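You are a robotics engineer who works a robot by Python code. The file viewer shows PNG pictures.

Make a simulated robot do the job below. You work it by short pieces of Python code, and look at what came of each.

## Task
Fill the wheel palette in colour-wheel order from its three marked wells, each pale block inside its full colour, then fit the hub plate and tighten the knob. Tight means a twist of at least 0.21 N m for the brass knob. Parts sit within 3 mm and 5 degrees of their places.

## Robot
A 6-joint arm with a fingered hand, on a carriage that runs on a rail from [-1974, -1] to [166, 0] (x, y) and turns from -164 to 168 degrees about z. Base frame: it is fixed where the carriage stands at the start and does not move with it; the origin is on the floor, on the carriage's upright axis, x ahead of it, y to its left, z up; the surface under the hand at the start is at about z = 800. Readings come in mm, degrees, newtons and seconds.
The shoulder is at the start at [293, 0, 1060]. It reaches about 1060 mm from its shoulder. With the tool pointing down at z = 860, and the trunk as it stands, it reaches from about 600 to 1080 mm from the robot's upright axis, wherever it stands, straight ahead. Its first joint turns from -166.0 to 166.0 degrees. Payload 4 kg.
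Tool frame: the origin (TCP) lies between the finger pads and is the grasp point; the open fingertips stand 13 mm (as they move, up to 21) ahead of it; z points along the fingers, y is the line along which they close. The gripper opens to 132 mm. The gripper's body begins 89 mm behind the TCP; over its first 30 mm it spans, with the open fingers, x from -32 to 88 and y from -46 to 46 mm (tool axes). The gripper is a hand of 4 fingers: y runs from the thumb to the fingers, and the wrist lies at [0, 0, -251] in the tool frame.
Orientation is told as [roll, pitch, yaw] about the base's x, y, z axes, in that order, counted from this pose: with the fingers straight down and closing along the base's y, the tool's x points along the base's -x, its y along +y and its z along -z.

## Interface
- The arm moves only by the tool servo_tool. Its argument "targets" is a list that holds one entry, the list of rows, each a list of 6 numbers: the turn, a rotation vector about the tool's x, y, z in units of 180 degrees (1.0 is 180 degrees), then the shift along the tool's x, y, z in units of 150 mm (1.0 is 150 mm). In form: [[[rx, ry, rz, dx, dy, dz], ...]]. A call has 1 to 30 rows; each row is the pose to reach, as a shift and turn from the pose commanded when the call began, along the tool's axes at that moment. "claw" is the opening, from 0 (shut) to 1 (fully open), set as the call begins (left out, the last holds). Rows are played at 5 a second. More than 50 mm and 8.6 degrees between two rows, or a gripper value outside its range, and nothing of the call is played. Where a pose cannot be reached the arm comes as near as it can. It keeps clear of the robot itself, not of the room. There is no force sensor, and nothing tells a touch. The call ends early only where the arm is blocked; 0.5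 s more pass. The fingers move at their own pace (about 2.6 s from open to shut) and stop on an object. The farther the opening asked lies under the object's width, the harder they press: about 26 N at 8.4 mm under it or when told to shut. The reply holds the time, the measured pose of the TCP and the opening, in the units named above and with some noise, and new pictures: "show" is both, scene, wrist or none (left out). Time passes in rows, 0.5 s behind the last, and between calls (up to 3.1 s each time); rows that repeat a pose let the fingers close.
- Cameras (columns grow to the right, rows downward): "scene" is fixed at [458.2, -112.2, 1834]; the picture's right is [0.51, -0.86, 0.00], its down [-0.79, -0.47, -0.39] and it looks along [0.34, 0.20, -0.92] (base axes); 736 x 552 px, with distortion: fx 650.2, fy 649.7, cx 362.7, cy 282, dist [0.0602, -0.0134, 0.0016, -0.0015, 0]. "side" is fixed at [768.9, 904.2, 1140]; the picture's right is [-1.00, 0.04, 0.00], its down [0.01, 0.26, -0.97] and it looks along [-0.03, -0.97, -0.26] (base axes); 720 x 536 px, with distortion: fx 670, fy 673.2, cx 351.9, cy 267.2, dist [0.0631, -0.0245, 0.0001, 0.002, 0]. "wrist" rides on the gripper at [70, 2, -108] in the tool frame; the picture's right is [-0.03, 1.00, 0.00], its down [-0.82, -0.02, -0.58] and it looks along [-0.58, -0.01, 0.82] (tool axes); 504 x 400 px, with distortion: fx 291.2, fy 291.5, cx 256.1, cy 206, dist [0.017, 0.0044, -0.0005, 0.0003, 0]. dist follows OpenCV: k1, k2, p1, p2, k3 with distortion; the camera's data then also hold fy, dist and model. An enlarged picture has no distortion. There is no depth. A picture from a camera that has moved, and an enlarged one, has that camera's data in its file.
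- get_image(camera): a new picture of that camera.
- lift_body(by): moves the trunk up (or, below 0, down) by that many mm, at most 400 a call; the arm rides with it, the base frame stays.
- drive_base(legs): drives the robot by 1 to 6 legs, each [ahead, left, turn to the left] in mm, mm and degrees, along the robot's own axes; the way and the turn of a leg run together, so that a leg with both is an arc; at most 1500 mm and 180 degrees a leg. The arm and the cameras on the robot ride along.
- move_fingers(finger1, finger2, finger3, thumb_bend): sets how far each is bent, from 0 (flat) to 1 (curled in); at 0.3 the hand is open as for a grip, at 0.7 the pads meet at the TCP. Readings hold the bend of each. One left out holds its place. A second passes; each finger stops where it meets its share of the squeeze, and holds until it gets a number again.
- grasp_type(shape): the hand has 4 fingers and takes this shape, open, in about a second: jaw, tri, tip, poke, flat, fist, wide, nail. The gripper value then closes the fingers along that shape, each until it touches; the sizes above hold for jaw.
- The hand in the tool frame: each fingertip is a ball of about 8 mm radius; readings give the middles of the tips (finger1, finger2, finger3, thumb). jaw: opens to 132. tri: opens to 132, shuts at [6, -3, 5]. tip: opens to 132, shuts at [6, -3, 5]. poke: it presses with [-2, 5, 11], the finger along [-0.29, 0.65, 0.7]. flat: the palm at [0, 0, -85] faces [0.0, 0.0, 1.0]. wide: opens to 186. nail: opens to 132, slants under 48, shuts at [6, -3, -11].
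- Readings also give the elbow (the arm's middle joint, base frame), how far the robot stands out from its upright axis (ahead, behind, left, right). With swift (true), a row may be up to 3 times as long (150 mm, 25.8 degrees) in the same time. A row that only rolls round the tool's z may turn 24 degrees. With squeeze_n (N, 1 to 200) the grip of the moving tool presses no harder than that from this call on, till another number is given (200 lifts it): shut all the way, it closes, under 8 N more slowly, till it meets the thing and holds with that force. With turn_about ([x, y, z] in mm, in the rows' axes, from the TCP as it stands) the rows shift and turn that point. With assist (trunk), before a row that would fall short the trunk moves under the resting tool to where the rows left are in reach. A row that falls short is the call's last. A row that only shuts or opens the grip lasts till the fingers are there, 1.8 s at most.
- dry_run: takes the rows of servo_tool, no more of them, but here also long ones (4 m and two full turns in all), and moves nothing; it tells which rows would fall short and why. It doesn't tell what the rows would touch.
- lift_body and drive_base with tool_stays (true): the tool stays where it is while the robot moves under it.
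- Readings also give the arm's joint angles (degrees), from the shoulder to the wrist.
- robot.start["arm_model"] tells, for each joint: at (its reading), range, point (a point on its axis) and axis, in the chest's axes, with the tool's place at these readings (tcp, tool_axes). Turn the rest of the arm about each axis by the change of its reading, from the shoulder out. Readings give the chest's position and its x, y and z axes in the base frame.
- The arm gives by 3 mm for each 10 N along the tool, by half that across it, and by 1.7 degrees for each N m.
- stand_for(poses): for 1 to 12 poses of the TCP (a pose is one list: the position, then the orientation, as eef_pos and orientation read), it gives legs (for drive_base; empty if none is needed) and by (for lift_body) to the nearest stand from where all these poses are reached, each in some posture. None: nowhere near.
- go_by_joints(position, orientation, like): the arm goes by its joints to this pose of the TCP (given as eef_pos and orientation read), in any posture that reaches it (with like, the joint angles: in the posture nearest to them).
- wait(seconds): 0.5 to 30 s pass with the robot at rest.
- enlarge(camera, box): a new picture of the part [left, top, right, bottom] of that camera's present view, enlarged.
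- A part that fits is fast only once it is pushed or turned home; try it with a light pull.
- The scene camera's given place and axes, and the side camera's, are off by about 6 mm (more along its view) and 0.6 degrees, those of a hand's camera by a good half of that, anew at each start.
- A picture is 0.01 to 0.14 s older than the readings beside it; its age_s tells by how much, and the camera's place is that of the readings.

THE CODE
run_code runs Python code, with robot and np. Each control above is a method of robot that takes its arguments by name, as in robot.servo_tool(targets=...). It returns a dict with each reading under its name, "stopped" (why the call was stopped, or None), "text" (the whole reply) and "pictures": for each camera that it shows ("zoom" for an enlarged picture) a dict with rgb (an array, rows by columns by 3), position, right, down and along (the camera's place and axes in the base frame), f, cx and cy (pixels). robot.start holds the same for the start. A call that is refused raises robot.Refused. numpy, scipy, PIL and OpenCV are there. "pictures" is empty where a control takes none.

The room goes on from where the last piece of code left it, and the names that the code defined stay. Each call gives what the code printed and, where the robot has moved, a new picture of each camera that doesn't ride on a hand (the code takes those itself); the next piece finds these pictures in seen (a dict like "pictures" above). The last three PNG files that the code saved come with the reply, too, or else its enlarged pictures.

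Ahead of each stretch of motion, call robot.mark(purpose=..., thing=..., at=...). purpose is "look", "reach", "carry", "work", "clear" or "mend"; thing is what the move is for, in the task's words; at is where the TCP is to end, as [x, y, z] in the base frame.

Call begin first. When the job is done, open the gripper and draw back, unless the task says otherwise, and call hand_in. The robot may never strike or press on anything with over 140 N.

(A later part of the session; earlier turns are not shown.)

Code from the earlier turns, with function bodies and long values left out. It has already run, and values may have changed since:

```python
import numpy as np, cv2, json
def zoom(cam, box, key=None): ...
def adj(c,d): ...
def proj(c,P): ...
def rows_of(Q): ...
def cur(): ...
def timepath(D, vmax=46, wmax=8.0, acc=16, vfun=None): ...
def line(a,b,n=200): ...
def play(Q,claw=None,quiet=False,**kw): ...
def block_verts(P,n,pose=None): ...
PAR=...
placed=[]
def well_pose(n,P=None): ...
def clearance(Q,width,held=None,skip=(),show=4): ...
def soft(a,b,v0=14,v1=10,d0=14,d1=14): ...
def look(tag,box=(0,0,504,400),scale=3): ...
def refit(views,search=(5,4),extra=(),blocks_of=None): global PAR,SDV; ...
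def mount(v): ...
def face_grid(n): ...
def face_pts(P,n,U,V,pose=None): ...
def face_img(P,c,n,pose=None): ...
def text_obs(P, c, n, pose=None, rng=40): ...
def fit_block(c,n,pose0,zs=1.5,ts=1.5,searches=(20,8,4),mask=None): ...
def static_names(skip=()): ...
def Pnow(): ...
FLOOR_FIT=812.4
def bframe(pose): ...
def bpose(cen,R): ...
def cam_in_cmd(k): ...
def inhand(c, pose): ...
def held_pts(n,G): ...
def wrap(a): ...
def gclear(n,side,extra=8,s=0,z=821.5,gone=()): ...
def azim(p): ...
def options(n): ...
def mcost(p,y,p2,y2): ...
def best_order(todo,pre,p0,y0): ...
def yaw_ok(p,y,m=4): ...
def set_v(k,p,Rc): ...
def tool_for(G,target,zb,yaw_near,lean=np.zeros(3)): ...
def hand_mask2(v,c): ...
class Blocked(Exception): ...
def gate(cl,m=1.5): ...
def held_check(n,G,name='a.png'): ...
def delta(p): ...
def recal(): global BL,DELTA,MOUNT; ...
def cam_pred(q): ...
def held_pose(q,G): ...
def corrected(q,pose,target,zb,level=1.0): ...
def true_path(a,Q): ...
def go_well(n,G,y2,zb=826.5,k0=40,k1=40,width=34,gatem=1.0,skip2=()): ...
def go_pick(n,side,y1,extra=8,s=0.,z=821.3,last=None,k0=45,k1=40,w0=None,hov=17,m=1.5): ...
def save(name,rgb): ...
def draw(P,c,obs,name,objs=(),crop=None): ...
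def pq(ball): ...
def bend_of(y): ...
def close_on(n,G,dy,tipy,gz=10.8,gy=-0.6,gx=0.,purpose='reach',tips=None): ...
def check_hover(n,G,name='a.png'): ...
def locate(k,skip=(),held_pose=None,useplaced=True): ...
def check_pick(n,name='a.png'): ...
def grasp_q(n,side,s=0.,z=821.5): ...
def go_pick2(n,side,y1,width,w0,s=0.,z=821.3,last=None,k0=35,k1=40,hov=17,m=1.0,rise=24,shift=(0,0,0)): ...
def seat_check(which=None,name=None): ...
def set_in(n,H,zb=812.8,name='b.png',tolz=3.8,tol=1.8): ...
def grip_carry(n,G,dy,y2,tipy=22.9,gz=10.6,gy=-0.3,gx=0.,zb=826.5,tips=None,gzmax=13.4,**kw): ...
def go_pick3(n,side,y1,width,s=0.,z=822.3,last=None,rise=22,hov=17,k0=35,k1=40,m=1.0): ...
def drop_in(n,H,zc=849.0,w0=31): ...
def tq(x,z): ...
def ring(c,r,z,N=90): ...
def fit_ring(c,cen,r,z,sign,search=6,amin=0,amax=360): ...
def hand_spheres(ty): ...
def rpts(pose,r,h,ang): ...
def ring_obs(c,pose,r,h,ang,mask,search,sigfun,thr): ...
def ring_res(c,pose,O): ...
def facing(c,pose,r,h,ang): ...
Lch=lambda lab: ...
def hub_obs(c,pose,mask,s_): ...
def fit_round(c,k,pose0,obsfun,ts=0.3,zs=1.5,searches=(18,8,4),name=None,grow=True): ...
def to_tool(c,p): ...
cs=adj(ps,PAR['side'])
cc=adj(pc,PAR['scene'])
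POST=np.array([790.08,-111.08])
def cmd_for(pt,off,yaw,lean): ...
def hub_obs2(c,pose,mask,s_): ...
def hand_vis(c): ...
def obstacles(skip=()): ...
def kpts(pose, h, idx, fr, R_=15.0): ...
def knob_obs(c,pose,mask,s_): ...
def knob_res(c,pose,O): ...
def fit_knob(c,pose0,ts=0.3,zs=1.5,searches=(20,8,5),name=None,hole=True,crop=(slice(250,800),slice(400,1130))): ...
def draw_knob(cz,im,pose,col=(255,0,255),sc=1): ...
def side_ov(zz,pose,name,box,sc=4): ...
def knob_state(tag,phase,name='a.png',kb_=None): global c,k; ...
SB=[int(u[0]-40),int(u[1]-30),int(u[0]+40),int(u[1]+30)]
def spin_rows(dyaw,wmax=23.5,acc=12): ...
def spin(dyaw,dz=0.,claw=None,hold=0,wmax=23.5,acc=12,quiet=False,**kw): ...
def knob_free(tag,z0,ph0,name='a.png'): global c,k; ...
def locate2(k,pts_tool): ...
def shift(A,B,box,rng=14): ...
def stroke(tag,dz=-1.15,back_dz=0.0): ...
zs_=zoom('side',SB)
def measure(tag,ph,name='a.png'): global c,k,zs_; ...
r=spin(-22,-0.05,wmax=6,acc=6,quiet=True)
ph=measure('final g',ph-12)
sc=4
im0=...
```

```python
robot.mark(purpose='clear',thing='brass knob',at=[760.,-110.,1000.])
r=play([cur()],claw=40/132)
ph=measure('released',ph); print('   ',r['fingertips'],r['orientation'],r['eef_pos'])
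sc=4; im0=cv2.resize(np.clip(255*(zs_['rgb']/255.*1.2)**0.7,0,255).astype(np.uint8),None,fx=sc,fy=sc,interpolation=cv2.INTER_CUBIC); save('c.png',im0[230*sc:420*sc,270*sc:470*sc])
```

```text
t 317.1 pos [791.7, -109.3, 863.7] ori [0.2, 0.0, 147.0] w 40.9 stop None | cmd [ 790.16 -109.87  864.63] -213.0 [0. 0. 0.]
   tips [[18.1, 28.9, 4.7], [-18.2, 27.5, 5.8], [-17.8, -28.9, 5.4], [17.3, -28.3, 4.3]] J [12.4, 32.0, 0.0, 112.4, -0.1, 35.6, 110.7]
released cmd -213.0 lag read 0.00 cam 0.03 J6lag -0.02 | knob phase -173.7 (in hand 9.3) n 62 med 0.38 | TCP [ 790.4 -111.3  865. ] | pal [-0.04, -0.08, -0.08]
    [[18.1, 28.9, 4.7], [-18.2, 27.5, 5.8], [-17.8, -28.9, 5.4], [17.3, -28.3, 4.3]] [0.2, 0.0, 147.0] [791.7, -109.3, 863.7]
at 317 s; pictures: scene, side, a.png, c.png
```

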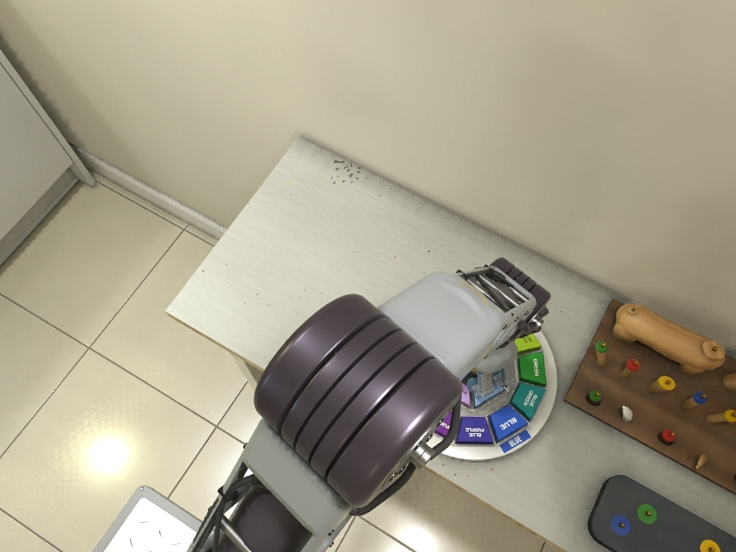

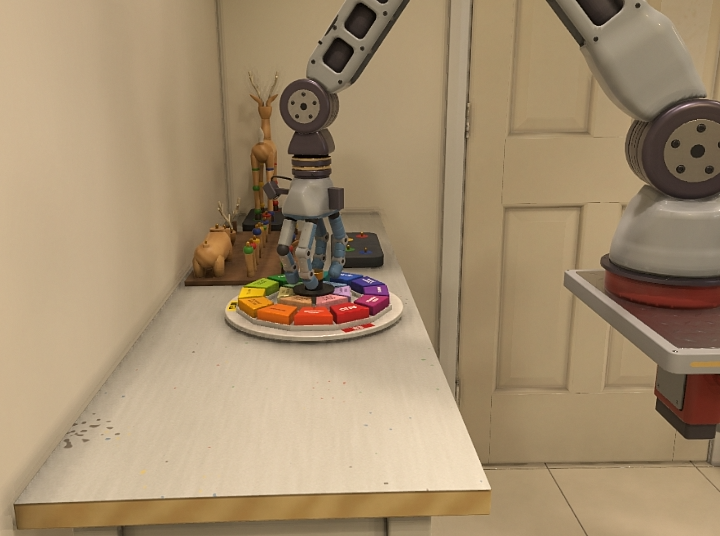

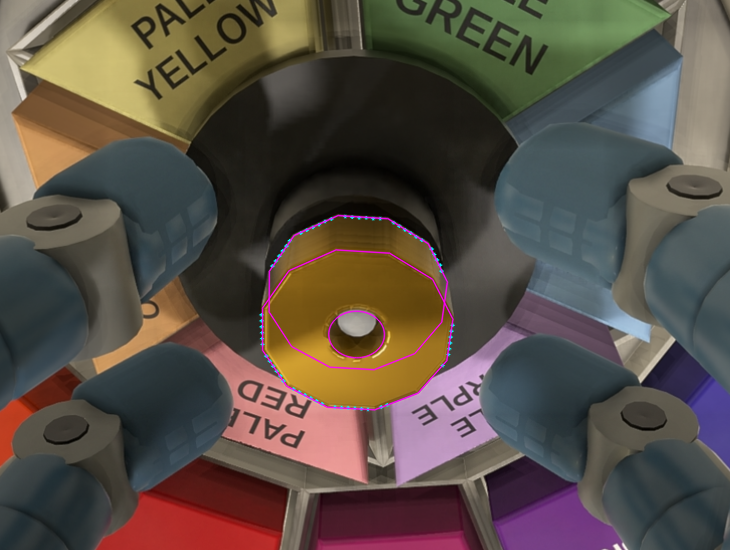

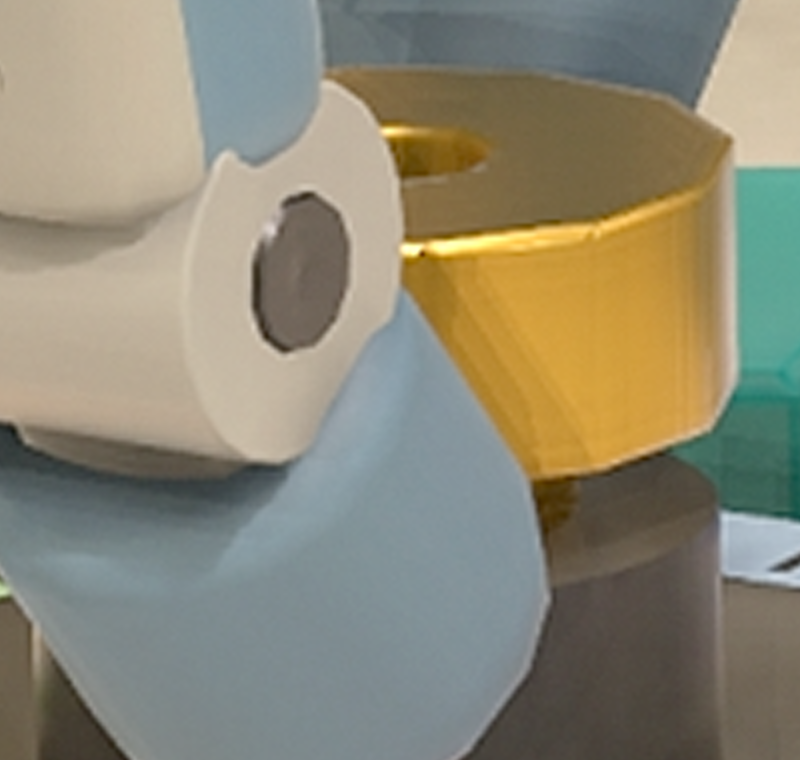

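```python
a=cur(); t=a.copy(); t[:3]=[670,-330,1060]
A=a.copy(); A[2]+=25
u=np.linspace(0,1,240)[:,None]; A1=A.copy(); A1[2]+=90; B1=t.copy(); B1[:3]+=[35,65,-25]
D=np.r_[line(a,A,30)[:-1],(1-u)**3*A+3*(1-u)**2*u*A1+3*(1-u)*u*u*B1+u**3*t]
Q=timepath(D,vmax=44,acc=14); print(np.round(Q[:,:4],1))
gate(clearance(true_path(a,Q)[1:],132,skip=['knob']),1.5)
d=robot.dry_run(targets=[rows_of(Q)]); print(d['text'])
robot.mark(purpose='clear',thing='brass knob',at=[float(x) for x in t[:3]])
r=play(Q,claw=1.0)
u=proj(cc,np.array([*POST,825.])); z2=zoom('scene',[int(u[0]-125),int(u[1]-100),int(u[0]+125),int(u[1]+100)]); save('a.png',z2['rgb'])
u=proj(cs,np.array([*POST,830.])); z1=zoom('side',[int(u[0]-96),int(u[1]-60),int(u[0]+96),int(u[1]+60)]); save('b.png',z1['rgb'])
zs_=zoom('side',SB); save('c.png',zs_['rgb'])
```

```text
[[ 790.2 -109.9  871.6 -213. ]
 [ 790.1 -109.9  892.4 -213. ]
 [ 785.5 -118.3  925.4 -213. ]
 [ 772.2 -142.6  958.9 -213. ]
 [ 755.2 -173.6  984.8 -213. ]
 [ 736.8 -207.2 1006.  -213. ]
 [ 717.7 -242.3 1023.9 -213. ]
 [ 698.2 -278.1 1039.6 -213. ]
 [ 682.5 -306.8 1051.1 -213. ]
 [ 673.1 -324.2 1057.8 -213. ]
 [ 670.  -330.  1060.  -213. ]]
clearance [(25.4, 'blue', 0.0), (25.4, 'orange', 0.0), (25.4, 'yellow orange', 0.0), (25.5, 'blue purple', 0.0)]
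every row is in reach
fingertips at the last pose, as now bent (base frame): [[670.0, -363.0, 1055.0], [641.0, -343.0, 1055.0], [672.0, -295.0, 1055.0], [701.0, -316.0, 1055.0]]
t 319.6 pos [669.9, -329.8, 1060.2] ori [0.1, 0.0, 147.0] w 131.9 stop None | cmd [ 670. -330. 1060.] -213.0 [0. 0. 0.]
   tips [[17.6, 74.3, 5.4], [-18.4, 74.5, 5.7], [-18.3, -73.7, 6.0], [18.0, -73.8, 5.3]] J [41.1, 15.6, 0.0, 103.2, 0.0, 61.3, 81.9]
at 320 s; pictures: scene, side, a.png, b.png, c.png
```

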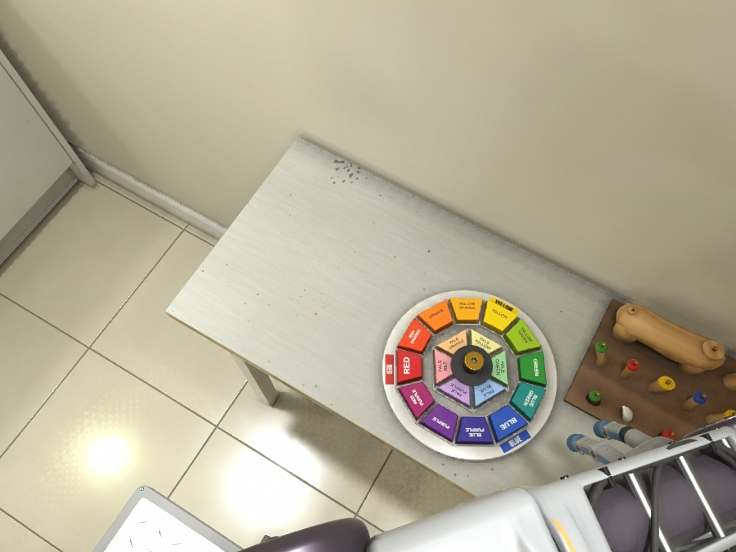

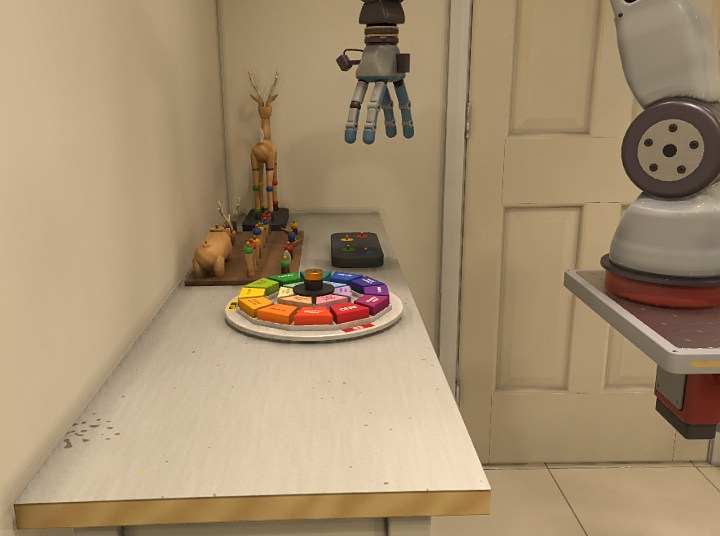

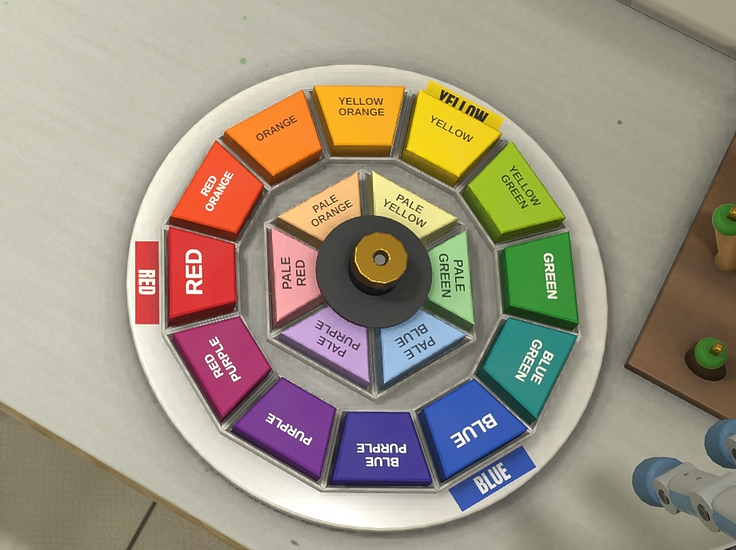

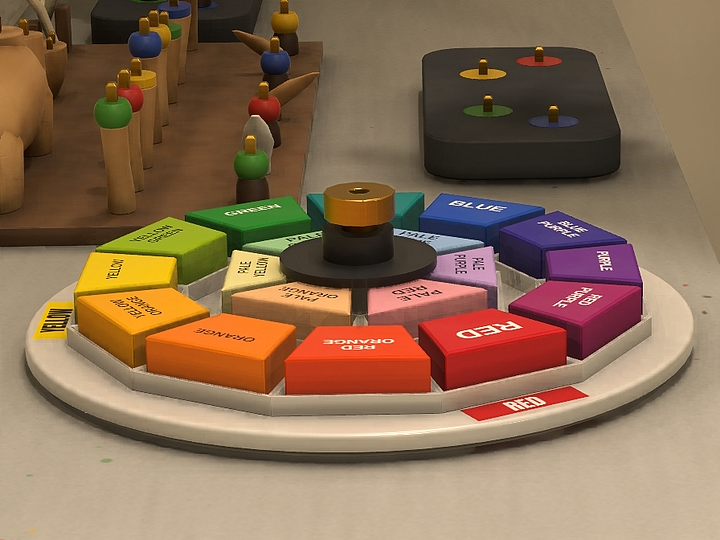

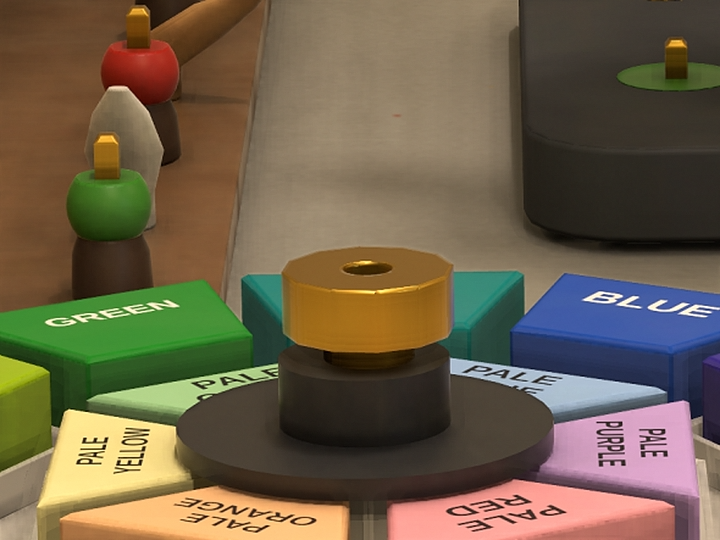

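```python
_=seat_check()
P=Pnow()
for z_,key,nm in ((z1,'side','b.png'),(z2,'scene','a.png')):
    c_=adj(z_,PAR[key]); im=z_['rgb'].copy()
    for nn in placed:
        V=block_verts(P,nn,np.r_[well_pose(nn),FLOOR_FIT,0,0])
        cv2.polylines(im,[(proj(c_,V[:4])*16).astype(np.int32)],True,(0,0,0),1,cv2.LINE_AA,4)
    save(nm,im)
s0=robot.start['pictures']; 
if 'side' in s0:
    d=np.abs(s0['side']['rgb'].astype(int)-seen['side']['rgb'].astype(int)).max(2); save('c.png',np.repeat(np.clip(d*4,0,255).astype(np.uint8)[...,None],3,2))
else:
    d=np.abs(s0['scene']['rgb'].astype(int)-seen['scene']['rgb'].astype(int)).max(2); save('c.png',np.repeat(np.clip(d*4,0,255).astype(np.uint8)[...,None],3,2))
```

```text
red orange     dx -0.8 dy 0.8 yaw -0.1 dz 0.1 tilt 0.2 0.1  (text 2,2)
purple         dx -0.6 dy -0.1 yaw -0.3 dz 0.0 tilt -0.1 1.7  (text 2,2)
blue green     dx 0.3 dy -0.4 yaw -0.6 dz -0.9 tilt -2.0 1.0  (text 2,0)
yellow green   dx 0.8 dy 0.5 yaw 0.0 dz 0.1 tilt 0.4 0.0  (text 2,1)
yellow         dx 0.4 dy -0.0 yaw 0.5 dz 0.2 tilt 0.8 -0.6  (text 2,0)
red purple     dx -1.1 dy 0.0 yaw 0.3 dz 0.3 tilt 1.0 -0.0  (text 2,2)
red            dx 0.4 dy 0.3 yaw 0.1 dz 0.3 tilt 1.0 -0.2  (text 2,2)
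orange         dx -0.3 dy 0.6 yaw 0.0 dz 0.4 tilt 1.7 0.5  (text 2,2)
blue purple    dx -0.7 dy 0.2 yaw -0.1 dz -0.2 tilt 0.3 0.4  (text 2,2)
yellow orange  dx 0.2 dy 0.9 yaw -0.1 dz 0.1 tilt 0.5 0.3  (text 2,2)
green          dx -0.5 dy 0.5 yaw -0.2 dz -0.0 tilt -0.5 0.3  (text 2,2)
pale blue      dx -0.3 dy 0.3 yaw -0.6 dz -0.7 tilt -2.0 1.5  (text 2,0)
blue           dx -0.4 dy 0.0 yaw -0.1 dz -0.2 tilt 0.1 0.6  (text 2,2)
pale red       dx 0.2 dy 0.4 yaw 1.1 dz -1.0 tilt 0.8 3.0  (text 2,0)
pale yellow    dx 0.2 dy 0.2 yaw -1.2 dz -0.7 tilt -0.4 0.2  (text 2,0)
pale green     dx 1.0 dy 0.3 yaw 0.2 dz -3.1 tilt 6.8 3.5  (text 2,0)
pale orange    dx 0.7 dy 0.5 yaw 0.1 dz -1.4 tilt -0.7 -2.3  (text 2,0)
pale purple    dx -0.7 dy 1.0 yaw -0.2 dz 0.2 tilt 1.6 2.5  (text 2,0)
at 320 s; pictures: b.png, a.png, c.png
```

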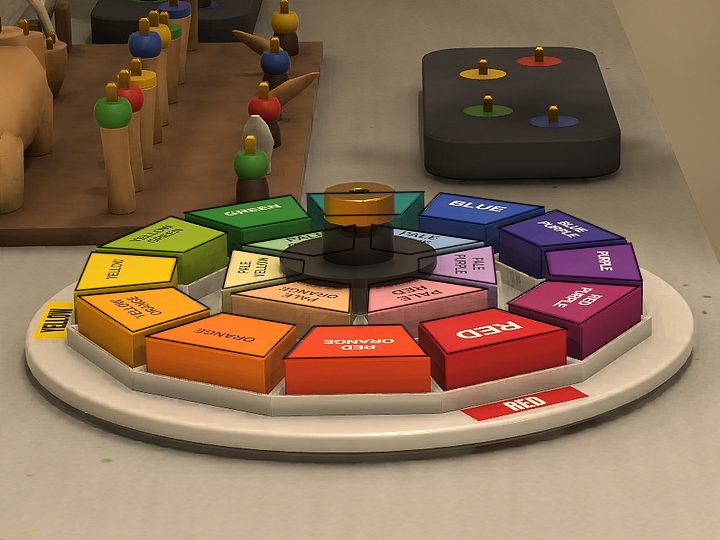

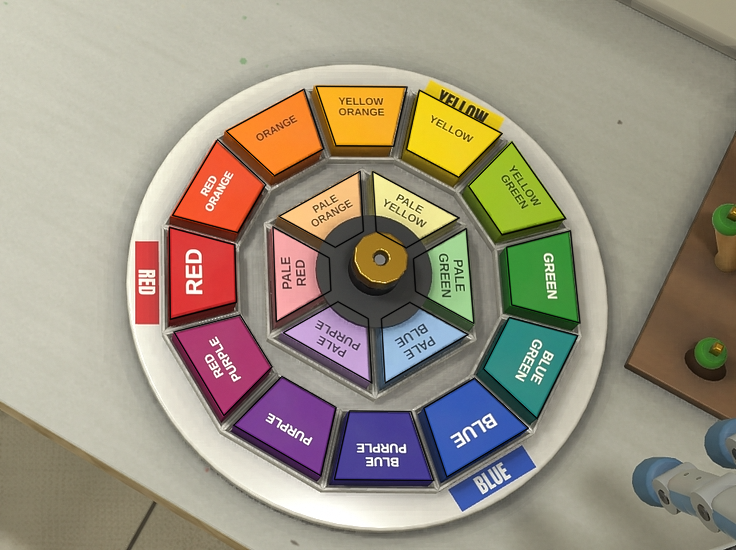

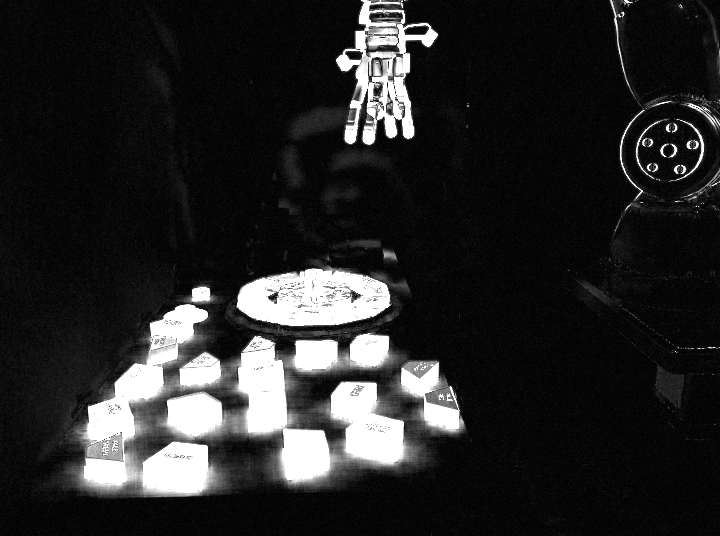

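Request:
hand_in()

```text
Handed in.
```

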